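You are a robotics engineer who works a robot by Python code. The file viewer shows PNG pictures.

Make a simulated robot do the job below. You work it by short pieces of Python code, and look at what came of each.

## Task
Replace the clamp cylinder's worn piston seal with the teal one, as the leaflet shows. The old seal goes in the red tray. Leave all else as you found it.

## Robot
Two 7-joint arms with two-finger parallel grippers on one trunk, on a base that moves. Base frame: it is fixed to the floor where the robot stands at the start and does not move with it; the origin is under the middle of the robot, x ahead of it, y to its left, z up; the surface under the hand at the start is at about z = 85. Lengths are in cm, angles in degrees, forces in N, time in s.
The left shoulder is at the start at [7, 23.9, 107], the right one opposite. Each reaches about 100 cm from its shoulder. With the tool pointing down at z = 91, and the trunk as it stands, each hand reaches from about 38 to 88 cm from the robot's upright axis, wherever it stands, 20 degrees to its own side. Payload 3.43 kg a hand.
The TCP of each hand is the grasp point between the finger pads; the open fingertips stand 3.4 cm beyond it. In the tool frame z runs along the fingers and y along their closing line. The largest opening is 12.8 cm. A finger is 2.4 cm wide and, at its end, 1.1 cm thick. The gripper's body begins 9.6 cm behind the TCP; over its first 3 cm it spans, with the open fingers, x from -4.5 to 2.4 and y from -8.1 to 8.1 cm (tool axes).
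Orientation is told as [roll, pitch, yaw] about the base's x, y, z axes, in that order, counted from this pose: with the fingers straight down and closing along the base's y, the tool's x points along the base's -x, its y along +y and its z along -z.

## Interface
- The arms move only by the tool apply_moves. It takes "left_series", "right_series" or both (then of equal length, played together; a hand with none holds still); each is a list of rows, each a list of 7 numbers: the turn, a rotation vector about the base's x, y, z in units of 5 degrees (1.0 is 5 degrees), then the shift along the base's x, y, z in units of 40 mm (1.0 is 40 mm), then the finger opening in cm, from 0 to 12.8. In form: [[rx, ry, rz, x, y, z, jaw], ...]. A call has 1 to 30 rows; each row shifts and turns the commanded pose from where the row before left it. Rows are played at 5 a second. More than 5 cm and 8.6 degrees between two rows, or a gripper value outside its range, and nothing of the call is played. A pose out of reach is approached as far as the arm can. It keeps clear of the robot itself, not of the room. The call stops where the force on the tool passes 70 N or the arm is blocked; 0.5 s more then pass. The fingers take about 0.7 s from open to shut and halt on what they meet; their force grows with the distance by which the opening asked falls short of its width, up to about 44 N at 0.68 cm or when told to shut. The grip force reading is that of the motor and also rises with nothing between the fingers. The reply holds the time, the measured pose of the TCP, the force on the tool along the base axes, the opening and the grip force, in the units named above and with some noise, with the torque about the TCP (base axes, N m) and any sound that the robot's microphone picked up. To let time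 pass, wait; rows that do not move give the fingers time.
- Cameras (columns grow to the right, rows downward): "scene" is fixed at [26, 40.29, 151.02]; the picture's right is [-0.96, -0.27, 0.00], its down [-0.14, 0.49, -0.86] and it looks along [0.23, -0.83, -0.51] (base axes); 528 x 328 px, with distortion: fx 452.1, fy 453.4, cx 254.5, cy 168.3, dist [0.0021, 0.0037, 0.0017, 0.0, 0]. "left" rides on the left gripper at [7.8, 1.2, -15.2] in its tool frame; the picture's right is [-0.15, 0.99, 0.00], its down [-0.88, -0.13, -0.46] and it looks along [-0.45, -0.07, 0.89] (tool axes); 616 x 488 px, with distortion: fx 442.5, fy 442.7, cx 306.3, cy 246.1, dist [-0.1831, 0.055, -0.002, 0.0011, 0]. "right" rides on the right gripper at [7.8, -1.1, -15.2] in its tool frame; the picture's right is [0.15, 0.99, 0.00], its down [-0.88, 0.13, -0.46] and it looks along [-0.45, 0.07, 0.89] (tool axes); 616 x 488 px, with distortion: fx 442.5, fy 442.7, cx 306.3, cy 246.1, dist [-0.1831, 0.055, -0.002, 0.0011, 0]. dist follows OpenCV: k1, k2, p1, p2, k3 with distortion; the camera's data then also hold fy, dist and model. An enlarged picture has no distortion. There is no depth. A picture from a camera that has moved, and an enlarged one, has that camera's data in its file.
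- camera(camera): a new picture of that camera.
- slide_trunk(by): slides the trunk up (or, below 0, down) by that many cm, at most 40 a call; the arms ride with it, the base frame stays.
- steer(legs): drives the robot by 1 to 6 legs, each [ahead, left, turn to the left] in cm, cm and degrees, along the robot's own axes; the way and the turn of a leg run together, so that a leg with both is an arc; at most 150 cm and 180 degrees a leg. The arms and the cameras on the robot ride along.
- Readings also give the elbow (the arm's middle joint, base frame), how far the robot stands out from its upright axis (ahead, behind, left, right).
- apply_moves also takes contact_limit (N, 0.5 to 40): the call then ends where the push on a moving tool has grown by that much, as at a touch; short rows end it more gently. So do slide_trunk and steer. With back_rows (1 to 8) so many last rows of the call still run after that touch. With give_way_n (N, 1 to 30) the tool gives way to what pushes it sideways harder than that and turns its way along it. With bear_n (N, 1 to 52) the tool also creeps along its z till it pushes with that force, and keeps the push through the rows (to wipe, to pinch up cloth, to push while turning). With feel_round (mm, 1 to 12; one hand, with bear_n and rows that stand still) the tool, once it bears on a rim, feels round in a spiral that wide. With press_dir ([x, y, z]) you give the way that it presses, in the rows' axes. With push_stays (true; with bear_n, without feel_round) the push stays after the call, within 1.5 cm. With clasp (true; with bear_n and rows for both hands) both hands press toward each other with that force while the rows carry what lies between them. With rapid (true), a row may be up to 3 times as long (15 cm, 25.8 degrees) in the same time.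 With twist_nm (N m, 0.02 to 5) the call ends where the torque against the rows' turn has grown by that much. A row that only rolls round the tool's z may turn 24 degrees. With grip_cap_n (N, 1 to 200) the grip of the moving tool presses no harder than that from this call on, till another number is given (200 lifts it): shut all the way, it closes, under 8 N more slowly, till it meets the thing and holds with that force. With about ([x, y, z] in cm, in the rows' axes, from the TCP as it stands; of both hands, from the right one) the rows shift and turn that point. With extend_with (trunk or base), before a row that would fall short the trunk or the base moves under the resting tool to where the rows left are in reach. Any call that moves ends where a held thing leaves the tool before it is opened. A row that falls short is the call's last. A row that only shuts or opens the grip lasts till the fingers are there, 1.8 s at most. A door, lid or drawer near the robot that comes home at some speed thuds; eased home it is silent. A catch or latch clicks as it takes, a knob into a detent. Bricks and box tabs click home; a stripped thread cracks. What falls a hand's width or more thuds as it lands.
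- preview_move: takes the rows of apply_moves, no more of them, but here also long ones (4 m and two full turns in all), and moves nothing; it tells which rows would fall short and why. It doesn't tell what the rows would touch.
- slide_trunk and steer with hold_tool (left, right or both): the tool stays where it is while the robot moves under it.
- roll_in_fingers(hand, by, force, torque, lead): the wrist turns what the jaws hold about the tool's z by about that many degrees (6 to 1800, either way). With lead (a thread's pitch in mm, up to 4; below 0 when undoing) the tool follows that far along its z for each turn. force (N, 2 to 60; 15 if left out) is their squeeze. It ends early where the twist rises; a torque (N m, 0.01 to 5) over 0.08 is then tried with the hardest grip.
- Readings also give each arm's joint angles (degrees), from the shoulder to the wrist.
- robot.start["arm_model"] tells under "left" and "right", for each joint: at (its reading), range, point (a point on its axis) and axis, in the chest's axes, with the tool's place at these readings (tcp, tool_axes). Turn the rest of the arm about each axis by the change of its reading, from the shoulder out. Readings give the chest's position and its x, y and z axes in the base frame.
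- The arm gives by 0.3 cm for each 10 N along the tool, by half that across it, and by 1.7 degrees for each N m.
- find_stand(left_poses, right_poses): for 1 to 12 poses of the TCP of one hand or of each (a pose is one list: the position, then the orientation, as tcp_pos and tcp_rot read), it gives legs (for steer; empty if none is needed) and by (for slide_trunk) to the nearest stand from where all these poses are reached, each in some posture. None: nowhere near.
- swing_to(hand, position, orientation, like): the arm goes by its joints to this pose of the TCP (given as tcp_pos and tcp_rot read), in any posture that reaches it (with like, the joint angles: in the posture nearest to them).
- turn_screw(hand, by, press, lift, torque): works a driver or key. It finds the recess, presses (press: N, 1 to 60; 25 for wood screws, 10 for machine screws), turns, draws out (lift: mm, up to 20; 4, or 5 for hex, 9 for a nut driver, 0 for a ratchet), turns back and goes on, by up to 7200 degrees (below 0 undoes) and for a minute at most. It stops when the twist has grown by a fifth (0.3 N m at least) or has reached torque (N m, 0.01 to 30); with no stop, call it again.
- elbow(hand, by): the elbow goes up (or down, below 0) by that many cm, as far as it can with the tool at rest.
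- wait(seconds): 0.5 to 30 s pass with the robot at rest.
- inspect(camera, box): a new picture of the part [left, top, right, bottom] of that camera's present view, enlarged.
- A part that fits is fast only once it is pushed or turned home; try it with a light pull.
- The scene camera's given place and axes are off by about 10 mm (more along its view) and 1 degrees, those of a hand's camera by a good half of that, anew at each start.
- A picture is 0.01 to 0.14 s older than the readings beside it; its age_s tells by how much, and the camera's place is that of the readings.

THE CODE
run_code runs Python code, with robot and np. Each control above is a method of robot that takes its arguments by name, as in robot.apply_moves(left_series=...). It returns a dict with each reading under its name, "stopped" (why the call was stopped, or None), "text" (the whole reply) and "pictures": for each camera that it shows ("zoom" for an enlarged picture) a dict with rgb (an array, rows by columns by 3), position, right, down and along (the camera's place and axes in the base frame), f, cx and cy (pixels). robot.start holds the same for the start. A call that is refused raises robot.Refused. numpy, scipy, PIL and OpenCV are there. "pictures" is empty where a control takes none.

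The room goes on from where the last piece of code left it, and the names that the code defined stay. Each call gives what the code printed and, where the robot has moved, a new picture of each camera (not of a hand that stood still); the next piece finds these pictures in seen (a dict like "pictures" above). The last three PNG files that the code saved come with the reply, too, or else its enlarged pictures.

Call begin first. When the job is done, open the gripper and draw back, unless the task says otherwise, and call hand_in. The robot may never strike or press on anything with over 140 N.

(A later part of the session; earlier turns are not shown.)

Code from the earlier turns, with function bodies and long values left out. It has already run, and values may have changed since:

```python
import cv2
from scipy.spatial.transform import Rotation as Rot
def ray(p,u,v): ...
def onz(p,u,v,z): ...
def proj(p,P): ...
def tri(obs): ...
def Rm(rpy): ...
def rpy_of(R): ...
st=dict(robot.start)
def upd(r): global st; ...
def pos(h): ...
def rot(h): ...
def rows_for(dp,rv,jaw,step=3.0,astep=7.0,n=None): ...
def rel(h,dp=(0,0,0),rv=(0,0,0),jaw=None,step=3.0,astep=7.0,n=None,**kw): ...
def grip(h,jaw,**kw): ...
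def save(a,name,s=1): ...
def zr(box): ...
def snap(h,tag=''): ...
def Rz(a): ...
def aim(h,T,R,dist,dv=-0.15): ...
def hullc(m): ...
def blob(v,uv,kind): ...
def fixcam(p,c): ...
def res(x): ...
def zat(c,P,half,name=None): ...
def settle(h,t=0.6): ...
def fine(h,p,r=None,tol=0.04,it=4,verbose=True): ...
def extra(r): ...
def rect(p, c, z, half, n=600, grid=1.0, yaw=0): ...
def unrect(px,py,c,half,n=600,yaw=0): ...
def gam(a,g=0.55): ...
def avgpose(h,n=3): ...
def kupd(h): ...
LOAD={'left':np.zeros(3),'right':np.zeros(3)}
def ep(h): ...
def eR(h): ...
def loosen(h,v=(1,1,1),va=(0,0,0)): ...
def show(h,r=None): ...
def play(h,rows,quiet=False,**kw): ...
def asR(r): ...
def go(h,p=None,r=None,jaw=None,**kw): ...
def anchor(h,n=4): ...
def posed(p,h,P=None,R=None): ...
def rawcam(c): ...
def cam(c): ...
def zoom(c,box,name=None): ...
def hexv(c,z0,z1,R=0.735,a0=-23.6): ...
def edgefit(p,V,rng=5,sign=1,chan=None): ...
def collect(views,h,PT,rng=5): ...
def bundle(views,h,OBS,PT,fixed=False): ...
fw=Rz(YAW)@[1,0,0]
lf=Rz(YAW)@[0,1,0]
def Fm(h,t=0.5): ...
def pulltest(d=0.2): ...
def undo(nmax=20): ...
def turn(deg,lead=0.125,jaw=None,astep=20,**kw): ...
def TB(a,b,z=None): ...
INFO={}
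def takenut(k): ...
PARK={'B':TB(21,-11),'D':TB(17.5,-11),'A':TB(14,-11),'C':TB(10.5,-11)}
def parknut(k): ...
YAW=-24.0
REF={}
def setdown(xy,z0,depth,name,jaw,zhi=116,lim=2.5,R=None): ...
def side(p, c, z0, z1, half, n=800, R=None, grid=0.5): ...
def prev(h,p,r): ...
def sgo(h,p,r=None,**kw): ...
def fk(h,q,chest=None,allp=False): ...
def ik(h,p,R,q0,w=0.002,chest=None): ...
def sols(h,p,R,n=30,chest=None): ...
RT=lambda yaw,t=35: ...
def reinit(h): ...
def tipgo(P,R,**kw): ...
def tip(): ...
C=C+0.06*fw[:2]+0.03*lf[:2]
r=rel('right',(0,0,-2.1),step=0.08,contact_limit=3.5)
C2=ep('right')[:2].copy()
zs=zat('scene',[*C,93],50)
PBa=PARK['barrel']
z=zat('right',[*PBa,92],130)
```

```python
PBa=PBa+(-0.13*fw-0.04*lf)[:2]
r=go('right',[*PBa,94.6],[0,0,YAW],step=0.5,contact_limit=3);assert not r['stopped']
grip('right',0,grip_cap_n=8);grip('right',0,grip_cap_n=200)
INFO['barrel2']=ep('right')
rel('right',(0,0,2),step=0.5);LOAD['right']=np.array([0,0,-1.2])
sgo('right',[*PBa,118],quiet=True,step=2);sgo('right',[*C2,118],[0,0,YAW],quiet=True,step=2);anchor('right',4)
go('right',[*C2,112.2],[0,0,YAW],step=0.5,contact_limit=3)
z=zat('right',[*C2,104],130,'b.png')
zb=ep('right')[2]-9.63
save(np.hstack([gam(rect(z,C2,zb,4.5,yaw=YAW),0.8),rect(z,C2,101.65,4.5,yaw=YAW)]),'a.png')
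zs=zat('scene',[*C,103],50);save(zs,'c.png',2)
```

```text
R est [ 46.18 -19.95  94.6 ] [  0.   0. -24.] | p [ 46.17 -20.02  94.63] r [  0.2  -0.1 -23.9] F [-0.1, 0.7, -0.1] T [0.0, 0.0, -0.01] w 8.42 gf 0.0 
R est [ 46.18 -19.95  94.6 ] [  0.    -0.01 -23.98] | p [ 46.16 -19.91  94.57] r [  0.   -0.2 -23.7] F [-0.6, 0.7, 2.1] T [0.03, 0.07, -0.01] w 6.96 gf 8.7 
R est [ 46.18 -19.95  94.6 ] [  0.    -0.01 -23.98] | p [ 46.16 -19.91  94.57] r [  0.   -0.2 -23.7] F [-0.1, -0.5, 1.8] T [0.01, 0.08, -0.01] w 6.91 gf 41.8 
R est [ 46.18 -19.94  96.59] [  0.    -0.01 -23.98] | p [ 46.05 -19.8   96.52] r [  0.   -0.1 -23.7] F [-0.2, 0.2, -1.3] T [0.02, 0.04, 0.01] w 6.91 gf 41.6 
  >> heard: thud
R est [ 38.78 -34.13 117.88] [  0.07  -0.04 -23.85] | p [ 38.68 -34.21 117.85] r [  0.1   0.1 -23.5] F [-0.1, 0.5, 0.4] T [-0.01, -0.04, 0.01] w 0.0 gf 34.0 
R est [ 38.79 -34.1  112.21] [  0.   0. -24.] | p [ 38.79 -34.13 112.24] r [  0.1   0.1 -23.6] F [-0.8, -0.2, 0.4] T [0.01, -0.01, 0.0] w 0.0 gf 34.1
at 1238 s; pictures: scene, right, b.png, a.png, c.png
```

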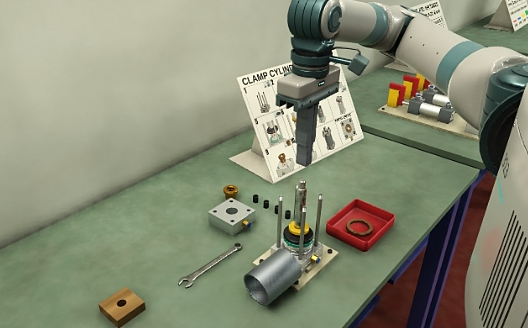

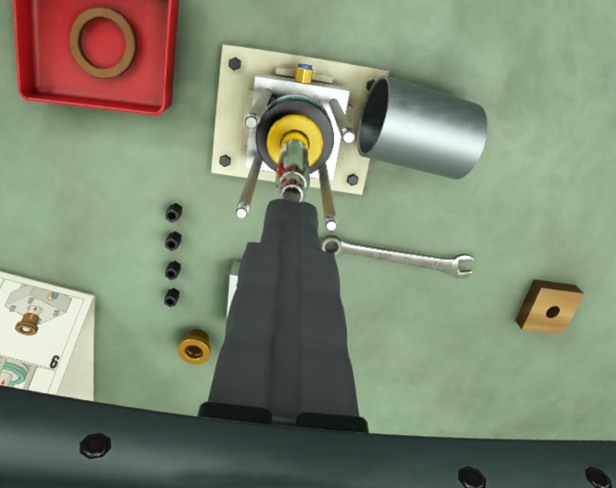

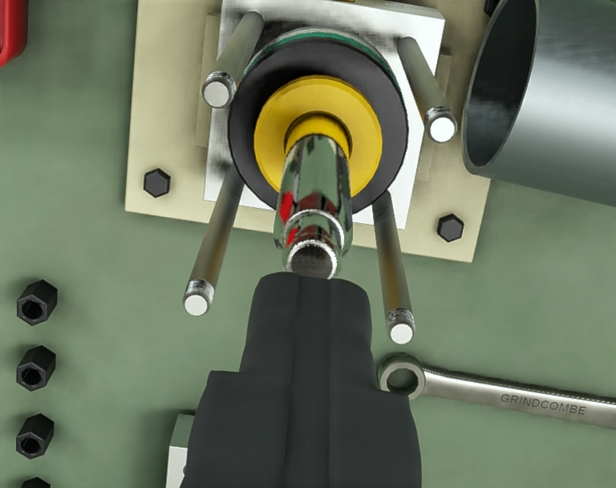

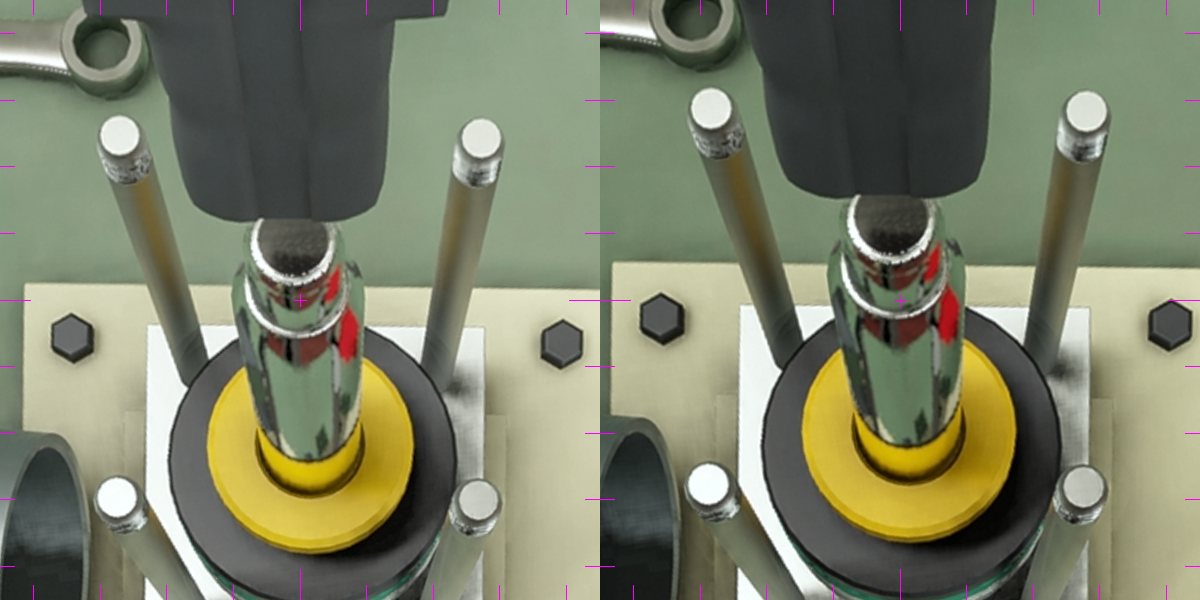

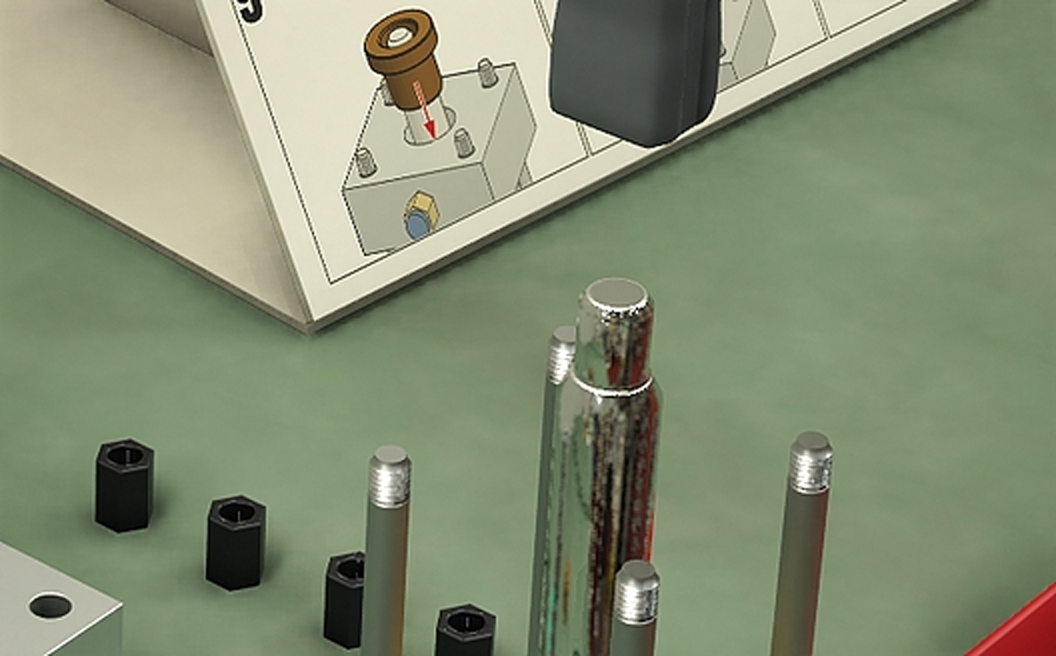

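```python
import os,glob
fs=sorted(glob.glob('*.png'),key=os.path.getmtime)
print(fs[-45:])
zs=zat('scene',TB(0,10,88),60);save(zs,'c.png',2)
z=zat('right',TB(0,10,88),110,'b.png')
```

```text
['b.png', 'a.png', 'c.png']
at 1238 s; pictures: c.png, b.png
```

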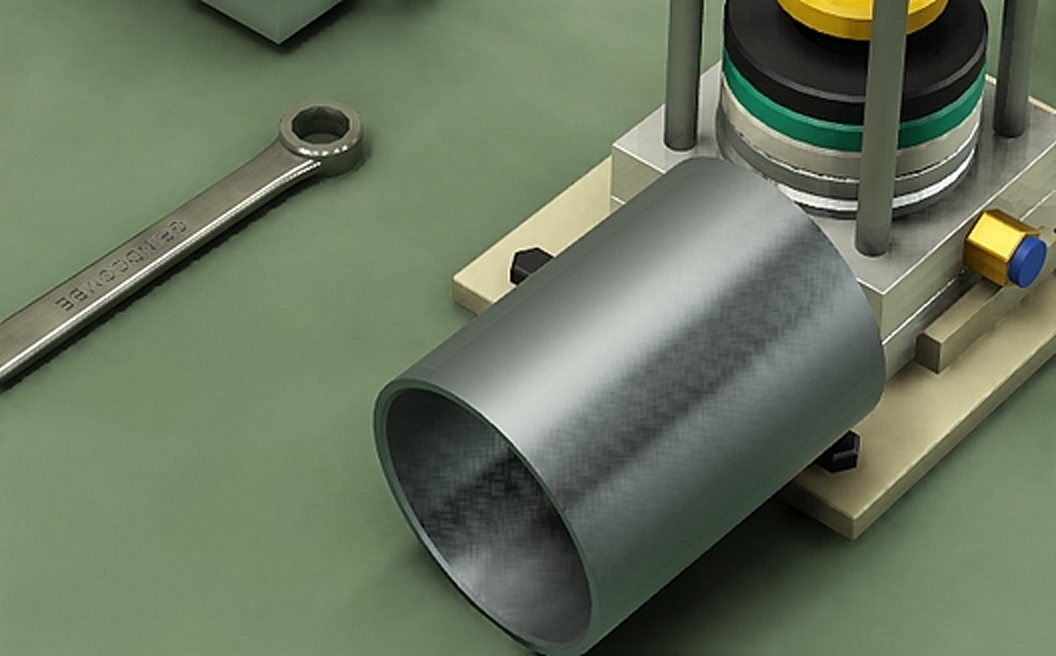

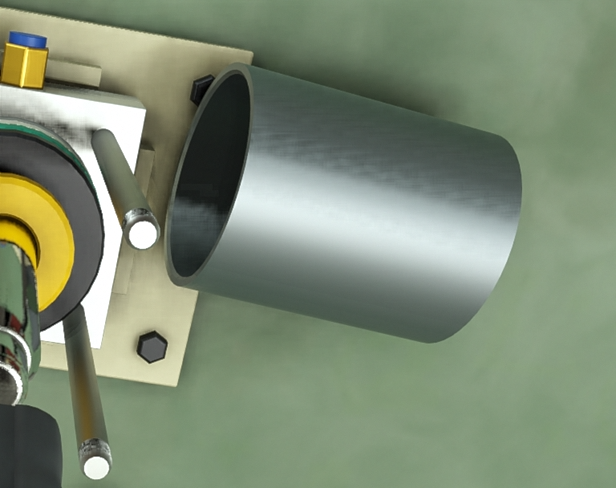

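```python
LOAD['right']=np.zeros(3)
zs=zat('scene',TB(-1,14.5,88),30);save(zs,'c.png',2)
zA=zat('right',TB(-1,5.5,89),55)
sgo('right',TB(2,8,112),[0,0,YAW],jaw=12.8,quiet=True);anchor('right',4)
zB=zat('right',TB(-1,10,88.7),110)
save(np.hstack([gam(zA['rgb'],0.7),cv2.resize(rect(zB,TB(-1,10),88.7,7,yaw=YAW),(488,488))]),'a.png',1.3)
save(rect(zB,TB(-1,10),88.7,7,n=840,yaw=YAW),'b.png')
```

```text
R est [ 44.03 -27.69 111.99] [ -0.01  -0.03 -23.96] | p [ 44.06 -27.83 111.98] r [ -0.1   0.  -23.6] F [0.9, 0.0, -0.2] T [-0.03, -0.02, 0.05] w 12.78 gf 0.2
at 1243 s; pictures: scene, right, c.png, a.png, b.png
```

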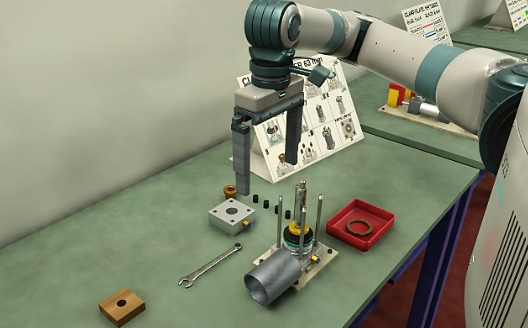

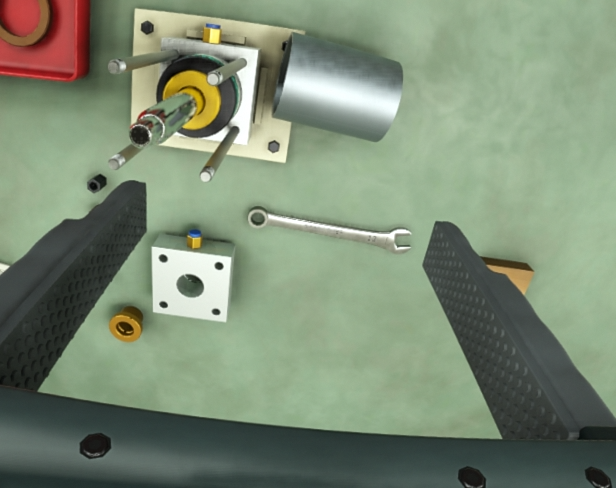

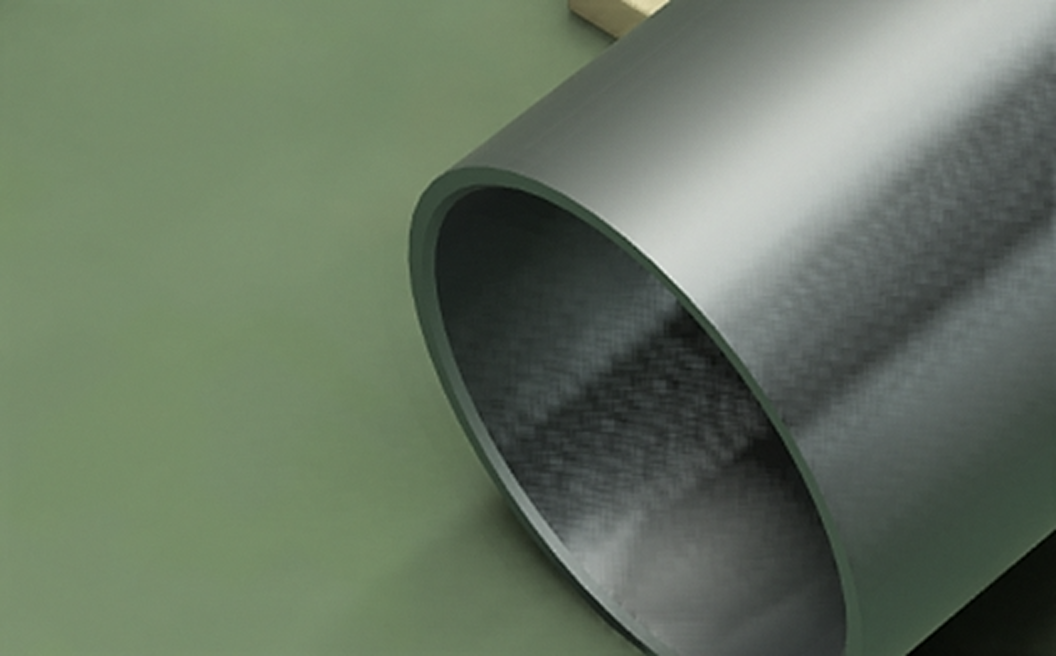

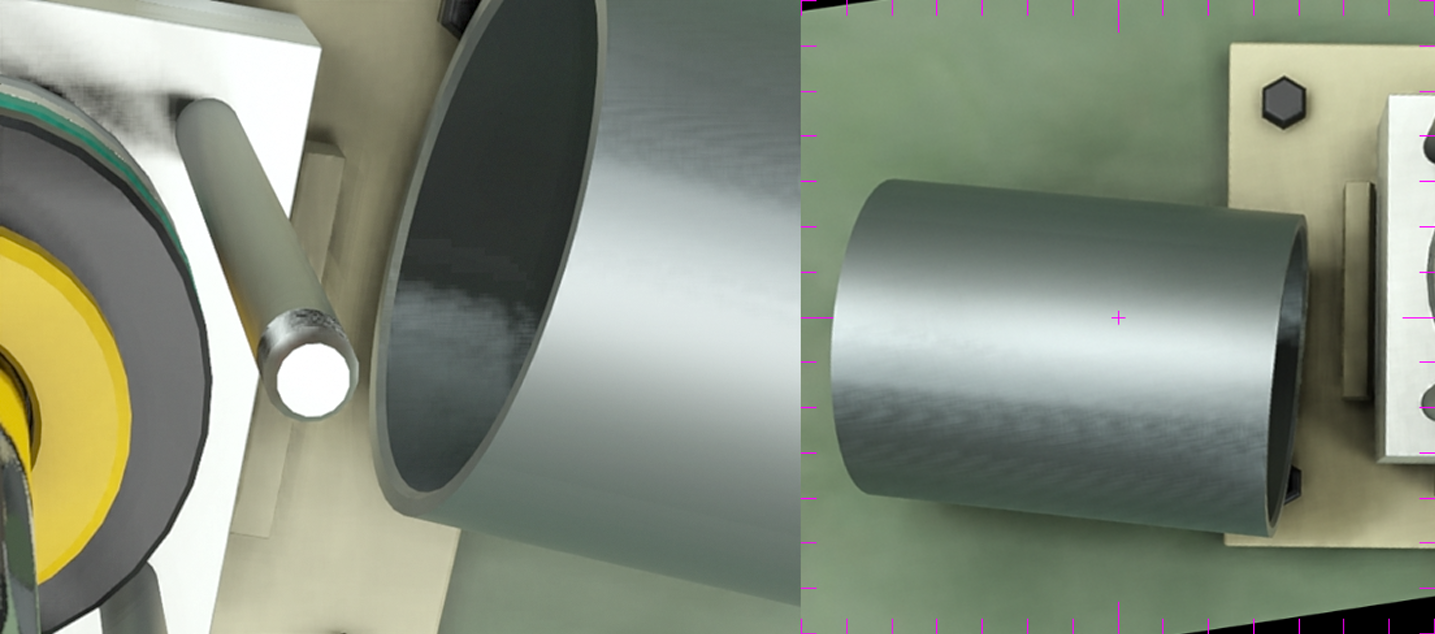

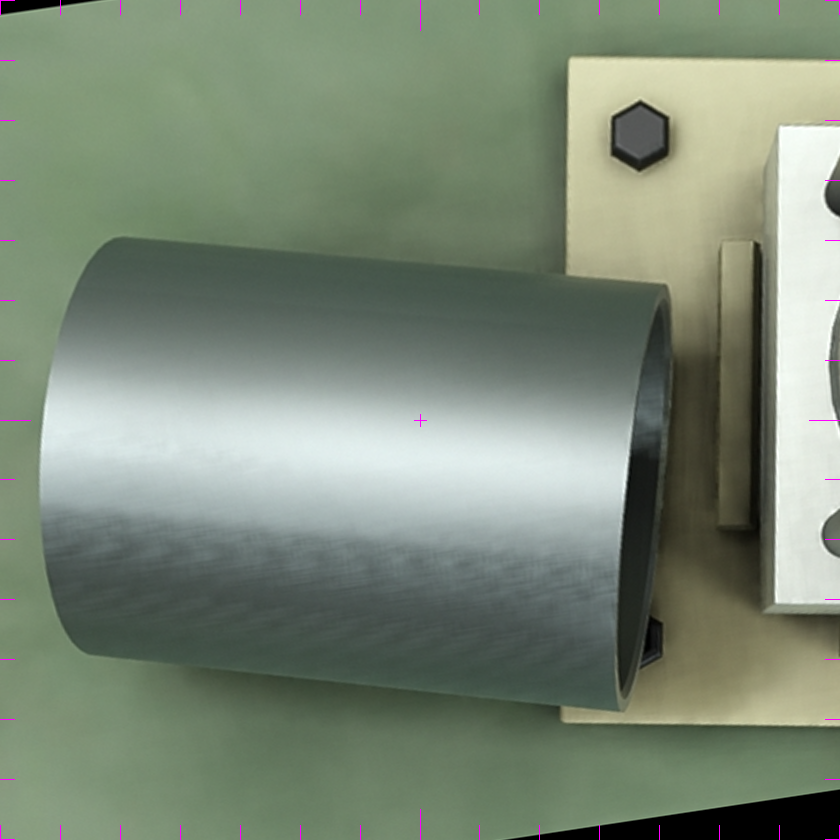

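```python
LOG=[]
_upd=upd
def upd(r):
    LOG.append((r.get('time_s'),r.get('stopped'),r['text'],r.get('pictures')));del LOG[:-60]
    return _upd(r)
def extra(r):
    keys=('time_s','left_','right_','trunk travel','robot x','stands out','chest ','right joints allow','left joints allow')
    L=[l for l in r['text'].split('\n') if l.strip() and not l.startswith(keys) and 'changed by as much as was asked' not in l]
    if L: print('  >>',' | '.join(L))
def sgo(h,p,r=None,**kw):
    assert prev(h,p,eR(h) if r is None else r),'not reachable'
    rr=go(h,p,r,**kw);assert not rr['stopped'],rr['stopped']
    return rr
BC=TB(-1.86,10.74,88.85);psi=YAW+90-5.4
R1=Rz(psi)@Rm([0,25,0]);G2=np.array([0,0,1.6])
q=np.array(st['right_joint angles'])
for name,P,R_ in [('pick1',BC,R1),('put1',TB(22,24,88.5),Rz(YAW+90)@Rm([0,20.7,0])),('pick2',TB(22,24,88.5),RT(YAW+90,45)),('mid',TB(12,20,93),RT(YAW+90,0)),('put2',TB(3,17,89.5),RT(YAW+90,-45))]:
    q,e=ik('right',P-R_@G2,R_,q);print(name,np.round(q),round(e,2),np.round(fk('right',q,allp=True)[2][[3,5]]).tolist())
```

```text
pick1 [  73.   38.  -96.  122.   81. -106.   26.] 0.0 [[41.0, -47.0, 117.0], [47.0, -14.0, 112.0]]
put1 [ 79.  20. -95.  66.  78. -97. -18.] 0.0 [[48.0, -35.0, 120.0], [72.0, -13.0, 112.0]]
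pick2 [ 54.  49. -67.  88.  97. -48. -44.] 0.0 [[32.0, -54.0, 111.0], [62.0, -38.0, 106.0]]
mid [ 74.  41. -82. 106.  78. -90.  -2.] 0.0 [[40.0, -50.0, 119.0], [58.0, -21.0, 118.0]]
put2 [  80.   18. -108.   96.   89. -114.   16.] 0.0 [[48.0, -34.0, 119.0], [56.0, -4.0, 107.0]]
at 1243 s; pictures: none, as the robot has not moved
```

```python
sgo('right',BC-R1@G2+[0,0,20]+lf*3,R1,jaw=8.8,quiet=True,astep=6)
sgo('right',BC-R1@G2+[0,0,7],R1,quiet=True,step=1.5);anchor('right',4)
z=zat('right',BC,150);save(rect(z,BC,88.85,6,n=600,yaw=psi-90),'a.png')
r=go('right',BC-R1@G2,R1,step=0.4,contact_limit=2.5)
z=zoom('right',[130,80,450,334],'b.png')
zs=zat('scene',BC,60);save(zs,'c.png',2)
```

```text
R est [ 41.94 -23.    97.36] [ 0.07 24.91 60.7 ] | p [ 41.85 -22.98  97.46] r [ 0.3 24.9 61. ] F [-0.9, 0.7, 0.7] T [0.01, 0.02, -0.01] w 8.78 gf 0.0 
R est [ 41.95 -22.99  90.32] [-0.   25.03 60.62] | p [ 41.92 -22.97  90.51] r [ 0.  25.3 60.8] F [-1.6, -0.2, -0.2] T [-0.02, -0.01, 0.01] w 8.78 gf 0.1
at 1256 s; pictures: scene, right, a.png, b.png, c.png
```

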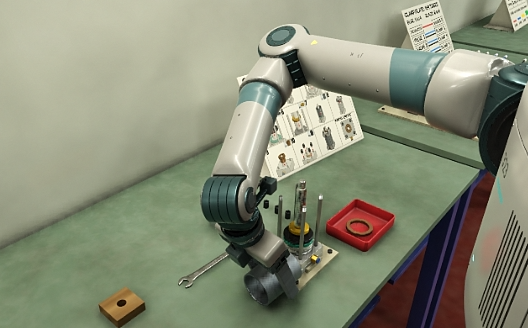

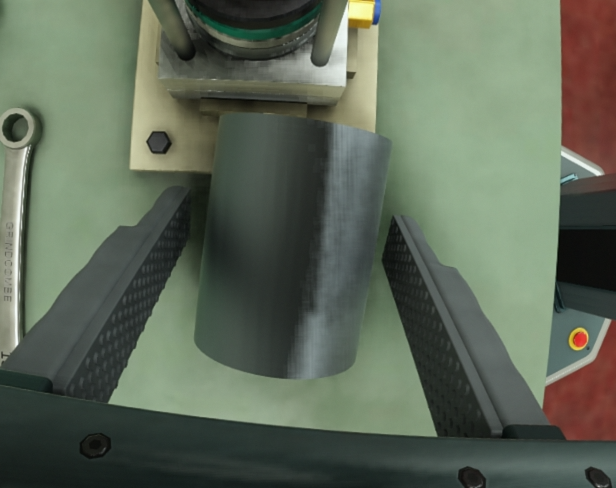

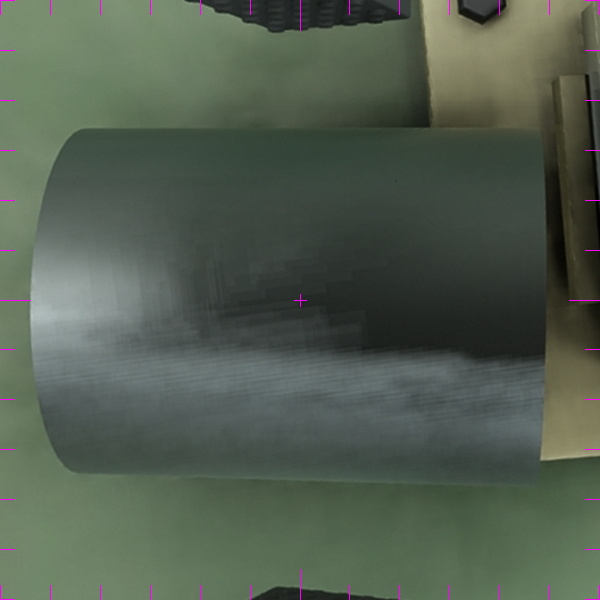

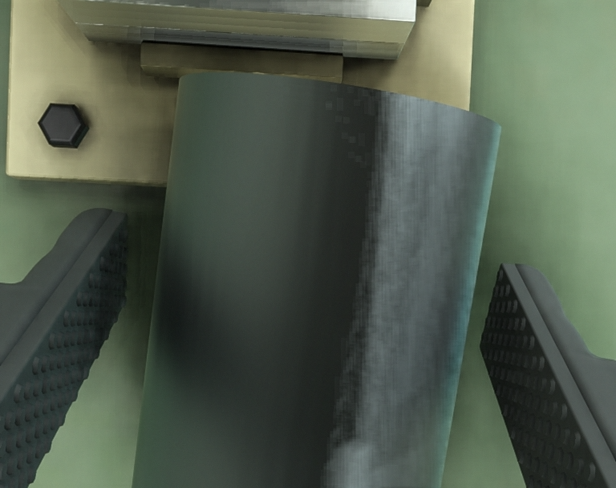

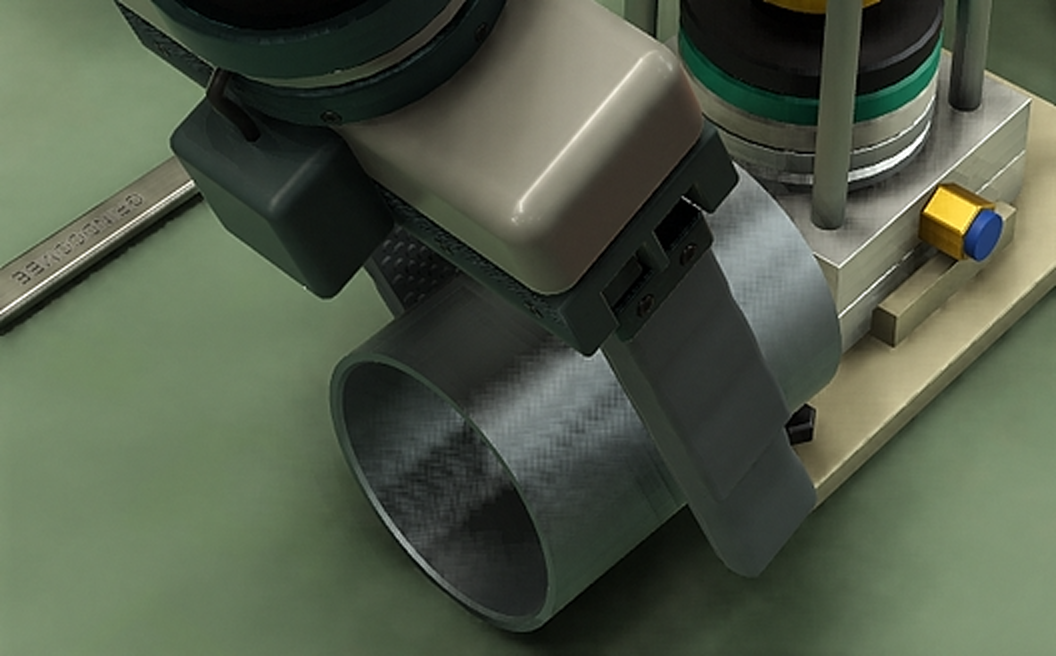

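```python
grip('right',0,grip_cap_n=6);grip('right',0,grip_cap_n=20)
BOX=[130,60,480,410]
ims=[zoom('right',BOX)['rgb']]
rel('right',(0,0,1.0),step=0.2)
ims.append(zoom('right',BOX)['rgb'])
for i in range(2):
    settle('right',3);ims.append(zoom('right',BOX)['rgb'])
save(np.vstack([np.hstack(ims[:2]),np.hstack(ims[2:])]),'a.png')
```

```text
R est [ 41.94 -22.99  90.33] [-0.   25.03 60.62] | p [ 41.87 -22.95  90.5 ] r [ 0.  25.4 60.7] F [-0.1, -0.9, 2.1] T [-0.05, -0.02, -0.02] w 6.87 gf 4.7 
R est [ 41.94 -22.98  90.33] [-0.05 25.06 60.63] | p [ 41.96 -22.91  90.38] r [-0.5 25.3 60.7] F [-0.6, 0.6, -0.2] T [-0.02, 0.0, 0.0] w 6.83 gf 21.3 
R est [ 41.93 -22.98  91.34] [-0.05 25.06 60.63] | p [ 41.8  -22.92  91.49] r [-0.5 25.2 60.7] F [0.1, 0.4, -1.4] T [0.01, 0.0, 0.0] w 6.82 gf 20.7 
R est [ 41.93 -22.98  91.34] [-0.05 25.06 60.63] | p [ 41.8  -22.93  91.5 ] r [-0.5 25.2 60.7] F [-0.7, 0.5, -2.1] T [0.01, -0.05, -0.05] w 6.82 gf 20.8 
R est [ 41.93 -22.98  91.34] [-0.05 25.06 60.63] | p [ 41.8  -22.93  91.5 ] r [-0.5 25.2 60.7] F [0.2, 0.3, -1.6] T [0.03, -0.05, 0.01] w 6.82 gf 20.8
at 1266 s; pictures: scene, right, a.png
```

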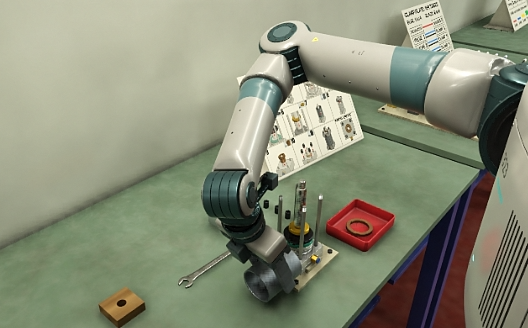

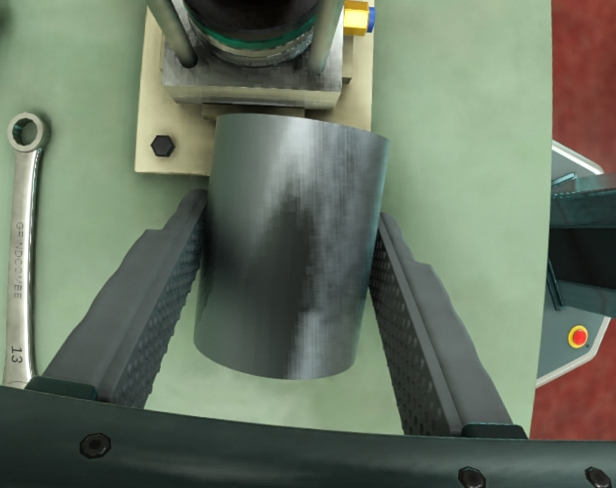

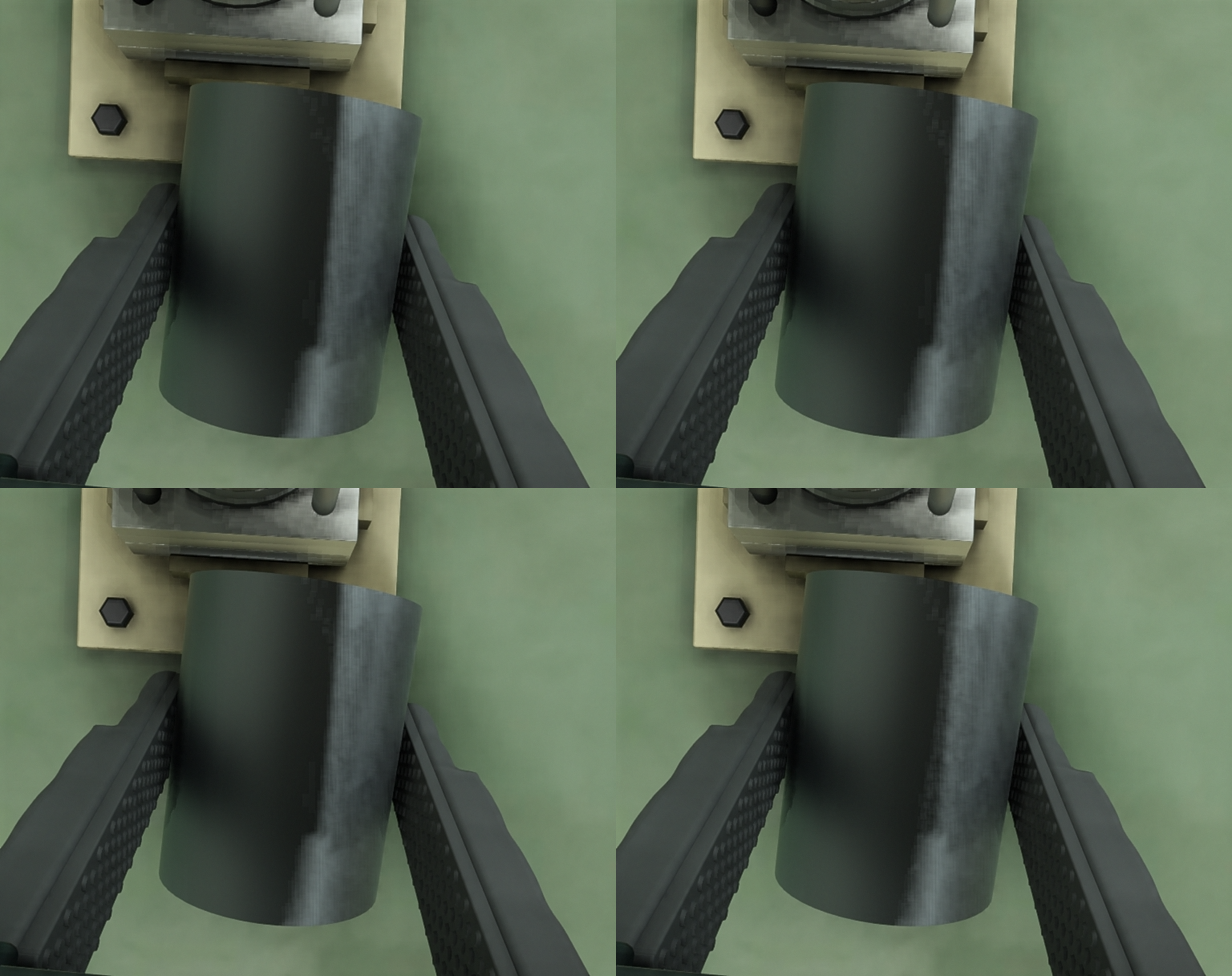

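```python
def held(w0,tol=0.25):
    assert abs(st['right_grip_width']-w0)<tol,'grip changed %s'%st['right_grip_width']
rel('right',lf*2.5+[0,0,1.3],step=0.5,contact_limit=4);held(6.82)
R1b=Rz(YAW+90)@Rm([0,20.7,0])
BC2=TB(22,22,88.45)
sgo('right',BC2-R1b@G2+[0,0,2.7],R1b,step=0.8,astep=1);held(6.82)
ims=[zoom('right',BOX)['rgb']]
r=rel('right',(0,0,-3.3),step=0.12,contact_limit=3);settle('right');print(ep('right')+eR('right')@G2)
ims.append(zoom('right',BOX)['rgb'])
save(np.hstack(ims),'a.png')
zs=zat('scene',BC2,50);save(zs,'c.png',2)
```

```text
R est [ 42.95 -20.7   92.66] [-0.08 25.06 60.63] | p [ 42.84 -20.74  92.85] r [-0.4 25.  60.6] F [0.6, 1.1, -1.4] T [0.0, 0.0, 0.01] w 6.82 gf 21.0 
R est [ 68.2  -22.6   92.65] [-0.02 20.71 66.01] | p [ 68.12 -22.4   92.62] r [ 0.1 20.7 66.2] F [0.0, -0.2, -1.3] T [0.0, -0.02, 0.02] w 6.82 gf 21.3 
R est [ 68.19 -22.6   90.08] [-0.   20.71 66.03] | p [ 68.1  -22.58  90.08] r [ 0.3 20.6 66.2] F [-0.6, -0.4, -0.2] T [0.08, 0.03, 0.02] w 6.82 gf 21.1 STOP:stopped in row 24 (right hand): the force on the tool changed by as much as was asked; the commanded pose now 
R est [ 68.19 -22.6   90.08] [-0.   20.71 66.03] | p [ 68.05 -22.57  90.08] r [ 0.1 20.7 66.3] F [0.8, 0.5, -1.3] T [0.02, -0.07, -0.03] w 6.82 gf 21.2 
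[ 67.96 -23.12  88.58]
at 1281 s; pictures: scene, right, a.png, c.png
```

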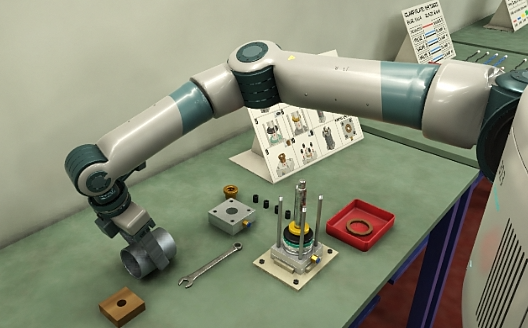

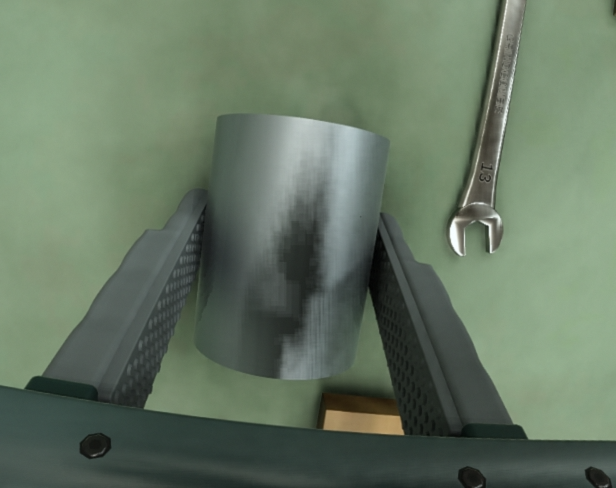

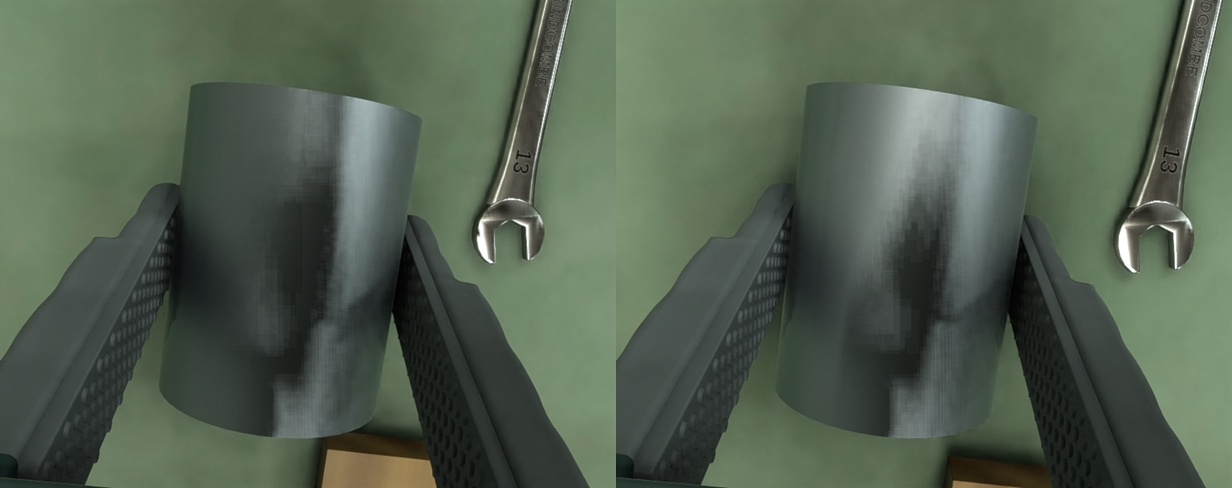

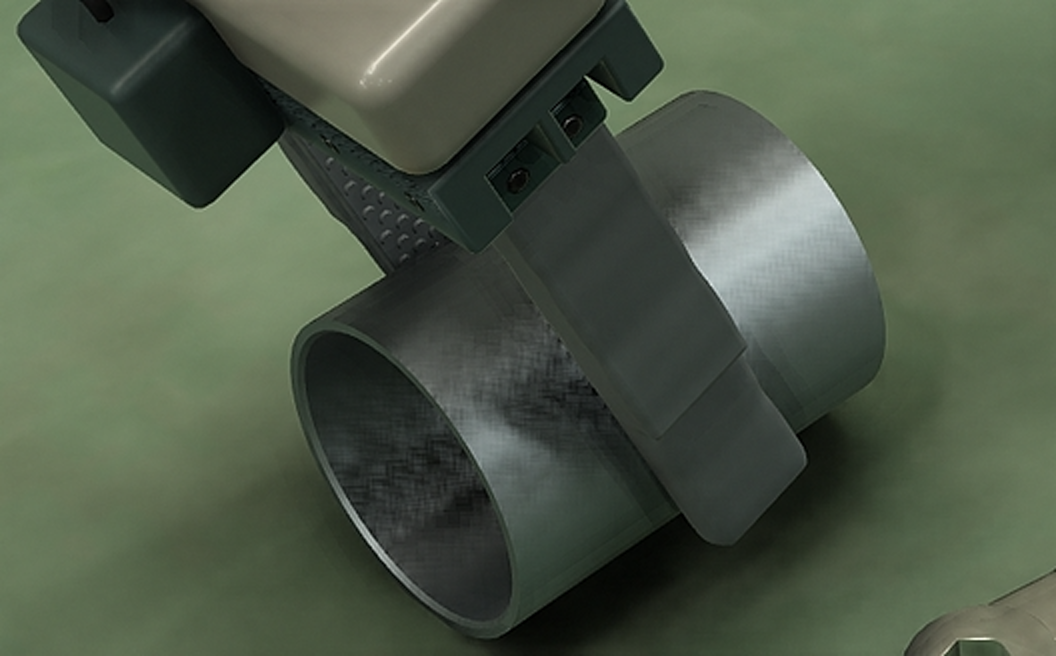

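```python
rel('right',(0,0,-0.08));grip('right',7.2);grip('right',7.9)
BC2=ep('right')+eR('right')@G2;BC2[2]=88.45
R2=RT(YAW+90,45)
print(prev('right',BC2-R2@G2,R2))
rv=np.degrees(Rot.from_matrix(R2@eR('right').T).as_rotvec())
r=rel('right',(0,0,0),rv,about=[float(x) for x in eR('right')@G2],astep=3,contact_limit=5)
go('right',BC2-R2@G2,R2);print(st['right_joint angles'],st['right_elbow'])
save(zoom('right',BOX),'a.png')
zs=zat('scene',BC2,50);save(zs,'c.png',2)
```

```text
R est [ 68.19 -22.6   90.04] [-0.   20.7  66.03] | p [ 68.17 -22.67  90.12] r [ 0.  20.6 66.1] F [0.3, 0.7, 1.1] T [0.1, -0.09, -0.02] w 6.82 gf 21.4 
R est [ 68.18 -22.61  90.04] [-0.   20.7  66.03] | p [ 68.07 -22.63  90.03] r [ 0.  20.7 66.1] F [0.5, -0.1, 0.0] T [0.0, 0.0, 0.04] w 7.17 gf 0.0 
R est [ 68.18 -22.61  90.04] [-0.   20.7  66.03] | p [ 68.1  -22.6   90.04] r [ 0.  20.7 66.1] F [-0.1, -0.5, -0.2] T [0.01, -0.01, 0.0] w 7.85 gf 0.0 
True
R est [ 67.49 -24.16  89.65] [ -0.   -45.    65.99] | p [ 67.49 -24.17  89.58] r [  0.  -45.   65.9] F [-0.5, 0.1, 0.4] T [0.0, 0.05, -0.01] w 7.85 gf 0.0 
R est [ 67.48 -24.15  89.58] [ -0. -45.  66.] | p [ 67.43 -24.13  89.57] r [  0.  -45.1  65.9] F [-0.6, 0.3, 0.0] T [-0.02, 0.03, 0.02] w 7.85 gf 0.0 
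[66.3, 53.9, -85.6, 90.3, 108.0, -38.4, -47.2] [32.32, -56.61, 115.76]
at 1290 s; pictures: scene, right, a.png, c.png
```

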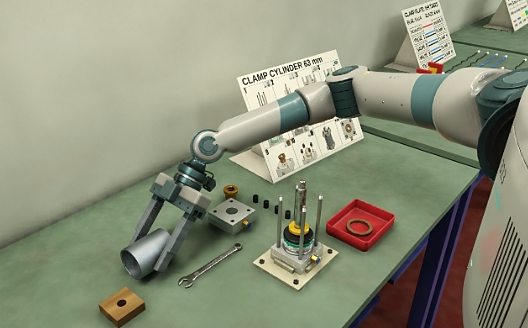

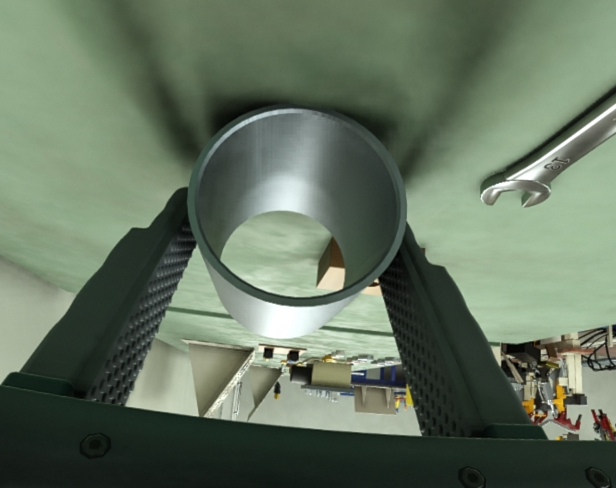

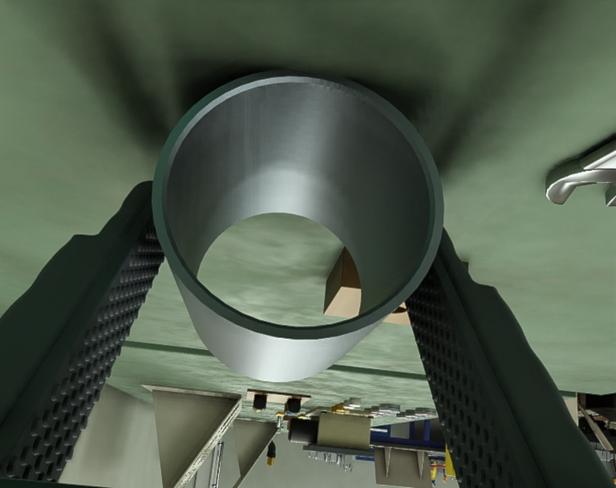

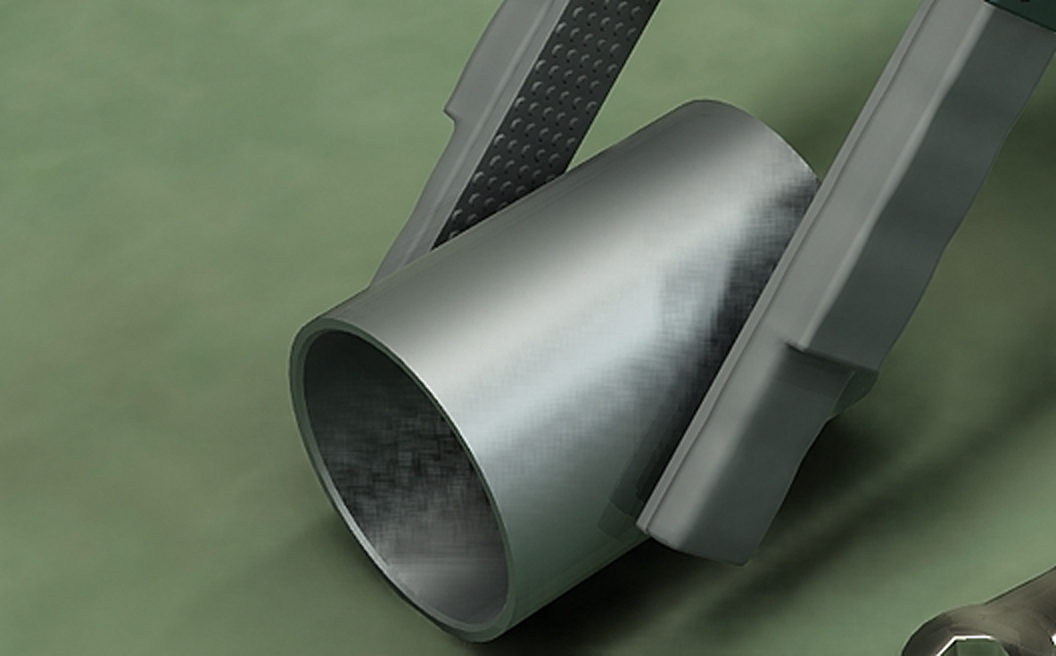

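```python
grip('right',0,grip_cap_n=6);grip('right',0,grip_cap_n=20);w0=st['right_grip_width']
rel('right',(0,0,1),step=0.25);settle('right',2);held(w0)
rel('right',(0,0,3.2),step=0.5);held(w0)
q=np.array(st['right_joint angles']);Pc=ep('right')+eR('right')@G2
for R_ in (RT(YAW+90,0),RT(YAW+180,0),RT(YAW+180,-45)):
    q,e=ik('right',Pc-R_@G2,R_,q);print(np.round(q),round(e,2),np.round(fk('right',q,allp=True)[2][[3,5]]).tolist())
def about_go(R_,astep=2.5):
    rv=np.degrees(Rot.from_matrix(R_@eR('right').T).as_rotvec())
    n=int(np.ceil(np.linalg.norm(rv)/astep/30))
    assert prev('right',ep('right')+eR('right')@G2-R_@G2,R_)
    for i in range(n):
        r=rel('right',(0,0,0),rv/n,about=[float(x) for x in eR('right')@G2],astep=astep);assert not r['stopped'];held(w0)
about_go(RT(YAW+90,0));about_go(RT(YAW+180,0),4);about_go(RT(YAW+180,-45))
save(zoom('right',BOX),'a.png')
zs=zat('scene',Pc,60);save(zs,'c.png',2)
```

```text
R est [ 67.47 -24.14  89.6 ] [  0.02 -45.01  65.98] | p [ 67.32 -24.01  89.73] r [  0.2 -45.1  65.8] F [-0.2, -1.1, -0.2] T [-0.08, 0.0, -0.04] w 6.86 gf 5.3 
R est [ 67.47 -24.14  89.6 ] [  0.02 -45.01  65.98] | p [ 67.32 -24.01  89.73] r [  0.3 -45.1  65.8] F [-0.3, 0.8, -0.5] T [0.0, 0.03, 0.04] w 6.82 gf 21.9 
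R est [ 67.46 -24.14  90.6 ] [  0.05 -45.    65.96] | p [ 67.4  -24.11  90.59] r [  0.3 -44.9  65.8] F [0.8, -0.3, -0.7] T [0.01, 0.03, -0.02] w 6.82 gf 20.8 
R est [ 67.46 -24.14  90.6 ] [  0.05 -45.    65.96] | p [ 67.39 -24.11  90.58] r [  0.3 -44.9  65.8] F [-0.9, 0.2, -1.3] T [-0.07, 0.02, 0.02] w 6.82 gf 21.8 
R est [ 67.46 -24.14  93.8 ] [  0.05 -45.    65.96] | p [ 67.38 -24.08  93.81] r [  0.3 -44.9  65.8] F [-1.3, -0.1, -1.7] T [-0.05, 0.07, 0.02] w 6.82 gf 21.1 
[  90.   35. -104.   84.   92.  -76.  -17.] 0.0 [[44.0, -46.0, 126.0], [68.0, -23.0, 118.0]]
[  90.   35. -104.   84.   91.  -76. -107.] 0.0 [[44.0, -46.0, 126.0], [68.0, -23.0, 118.0]]
[  83.   37. -107.  114.   32.  -87.  -68.] 0.0 [[43.0, -47.0, 121.0], [52.0, -16.0, 110.0]]
R est [ 67.92 -23.1   94.29] [-0.    0.   66.02] | p [ 67.92 -23.07  94.41] r [ 0.   0.  66.1] F [-0.2, 1.0, -1.4] T [-0.01, -0.01, 0.01] w 6.82 gf 21.3 
R est [ 67.91 -23.11  94.3 ] [ -0.03  -0.   156.03] | p [ 67.83 -23.18  94.36] r [ -0.1   0.  156.1] F [0.2, 0.2, -1.9] T [-0.01, 0.0, 0.0] w 6.82 gf 21.3 
R est [ 66.88 -22.66  93.82] [ -0.04  44.96 156.02] | p [ 66.89 -22.71  93.79] r [ -0.2  44.8 156.1] F [0.5, 0.8, -2.0] T [0.05, 0.01, -0.04] w 6.82 gf 21.4
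at 1311 s; pictures: scene, right, a.png, c.png
```

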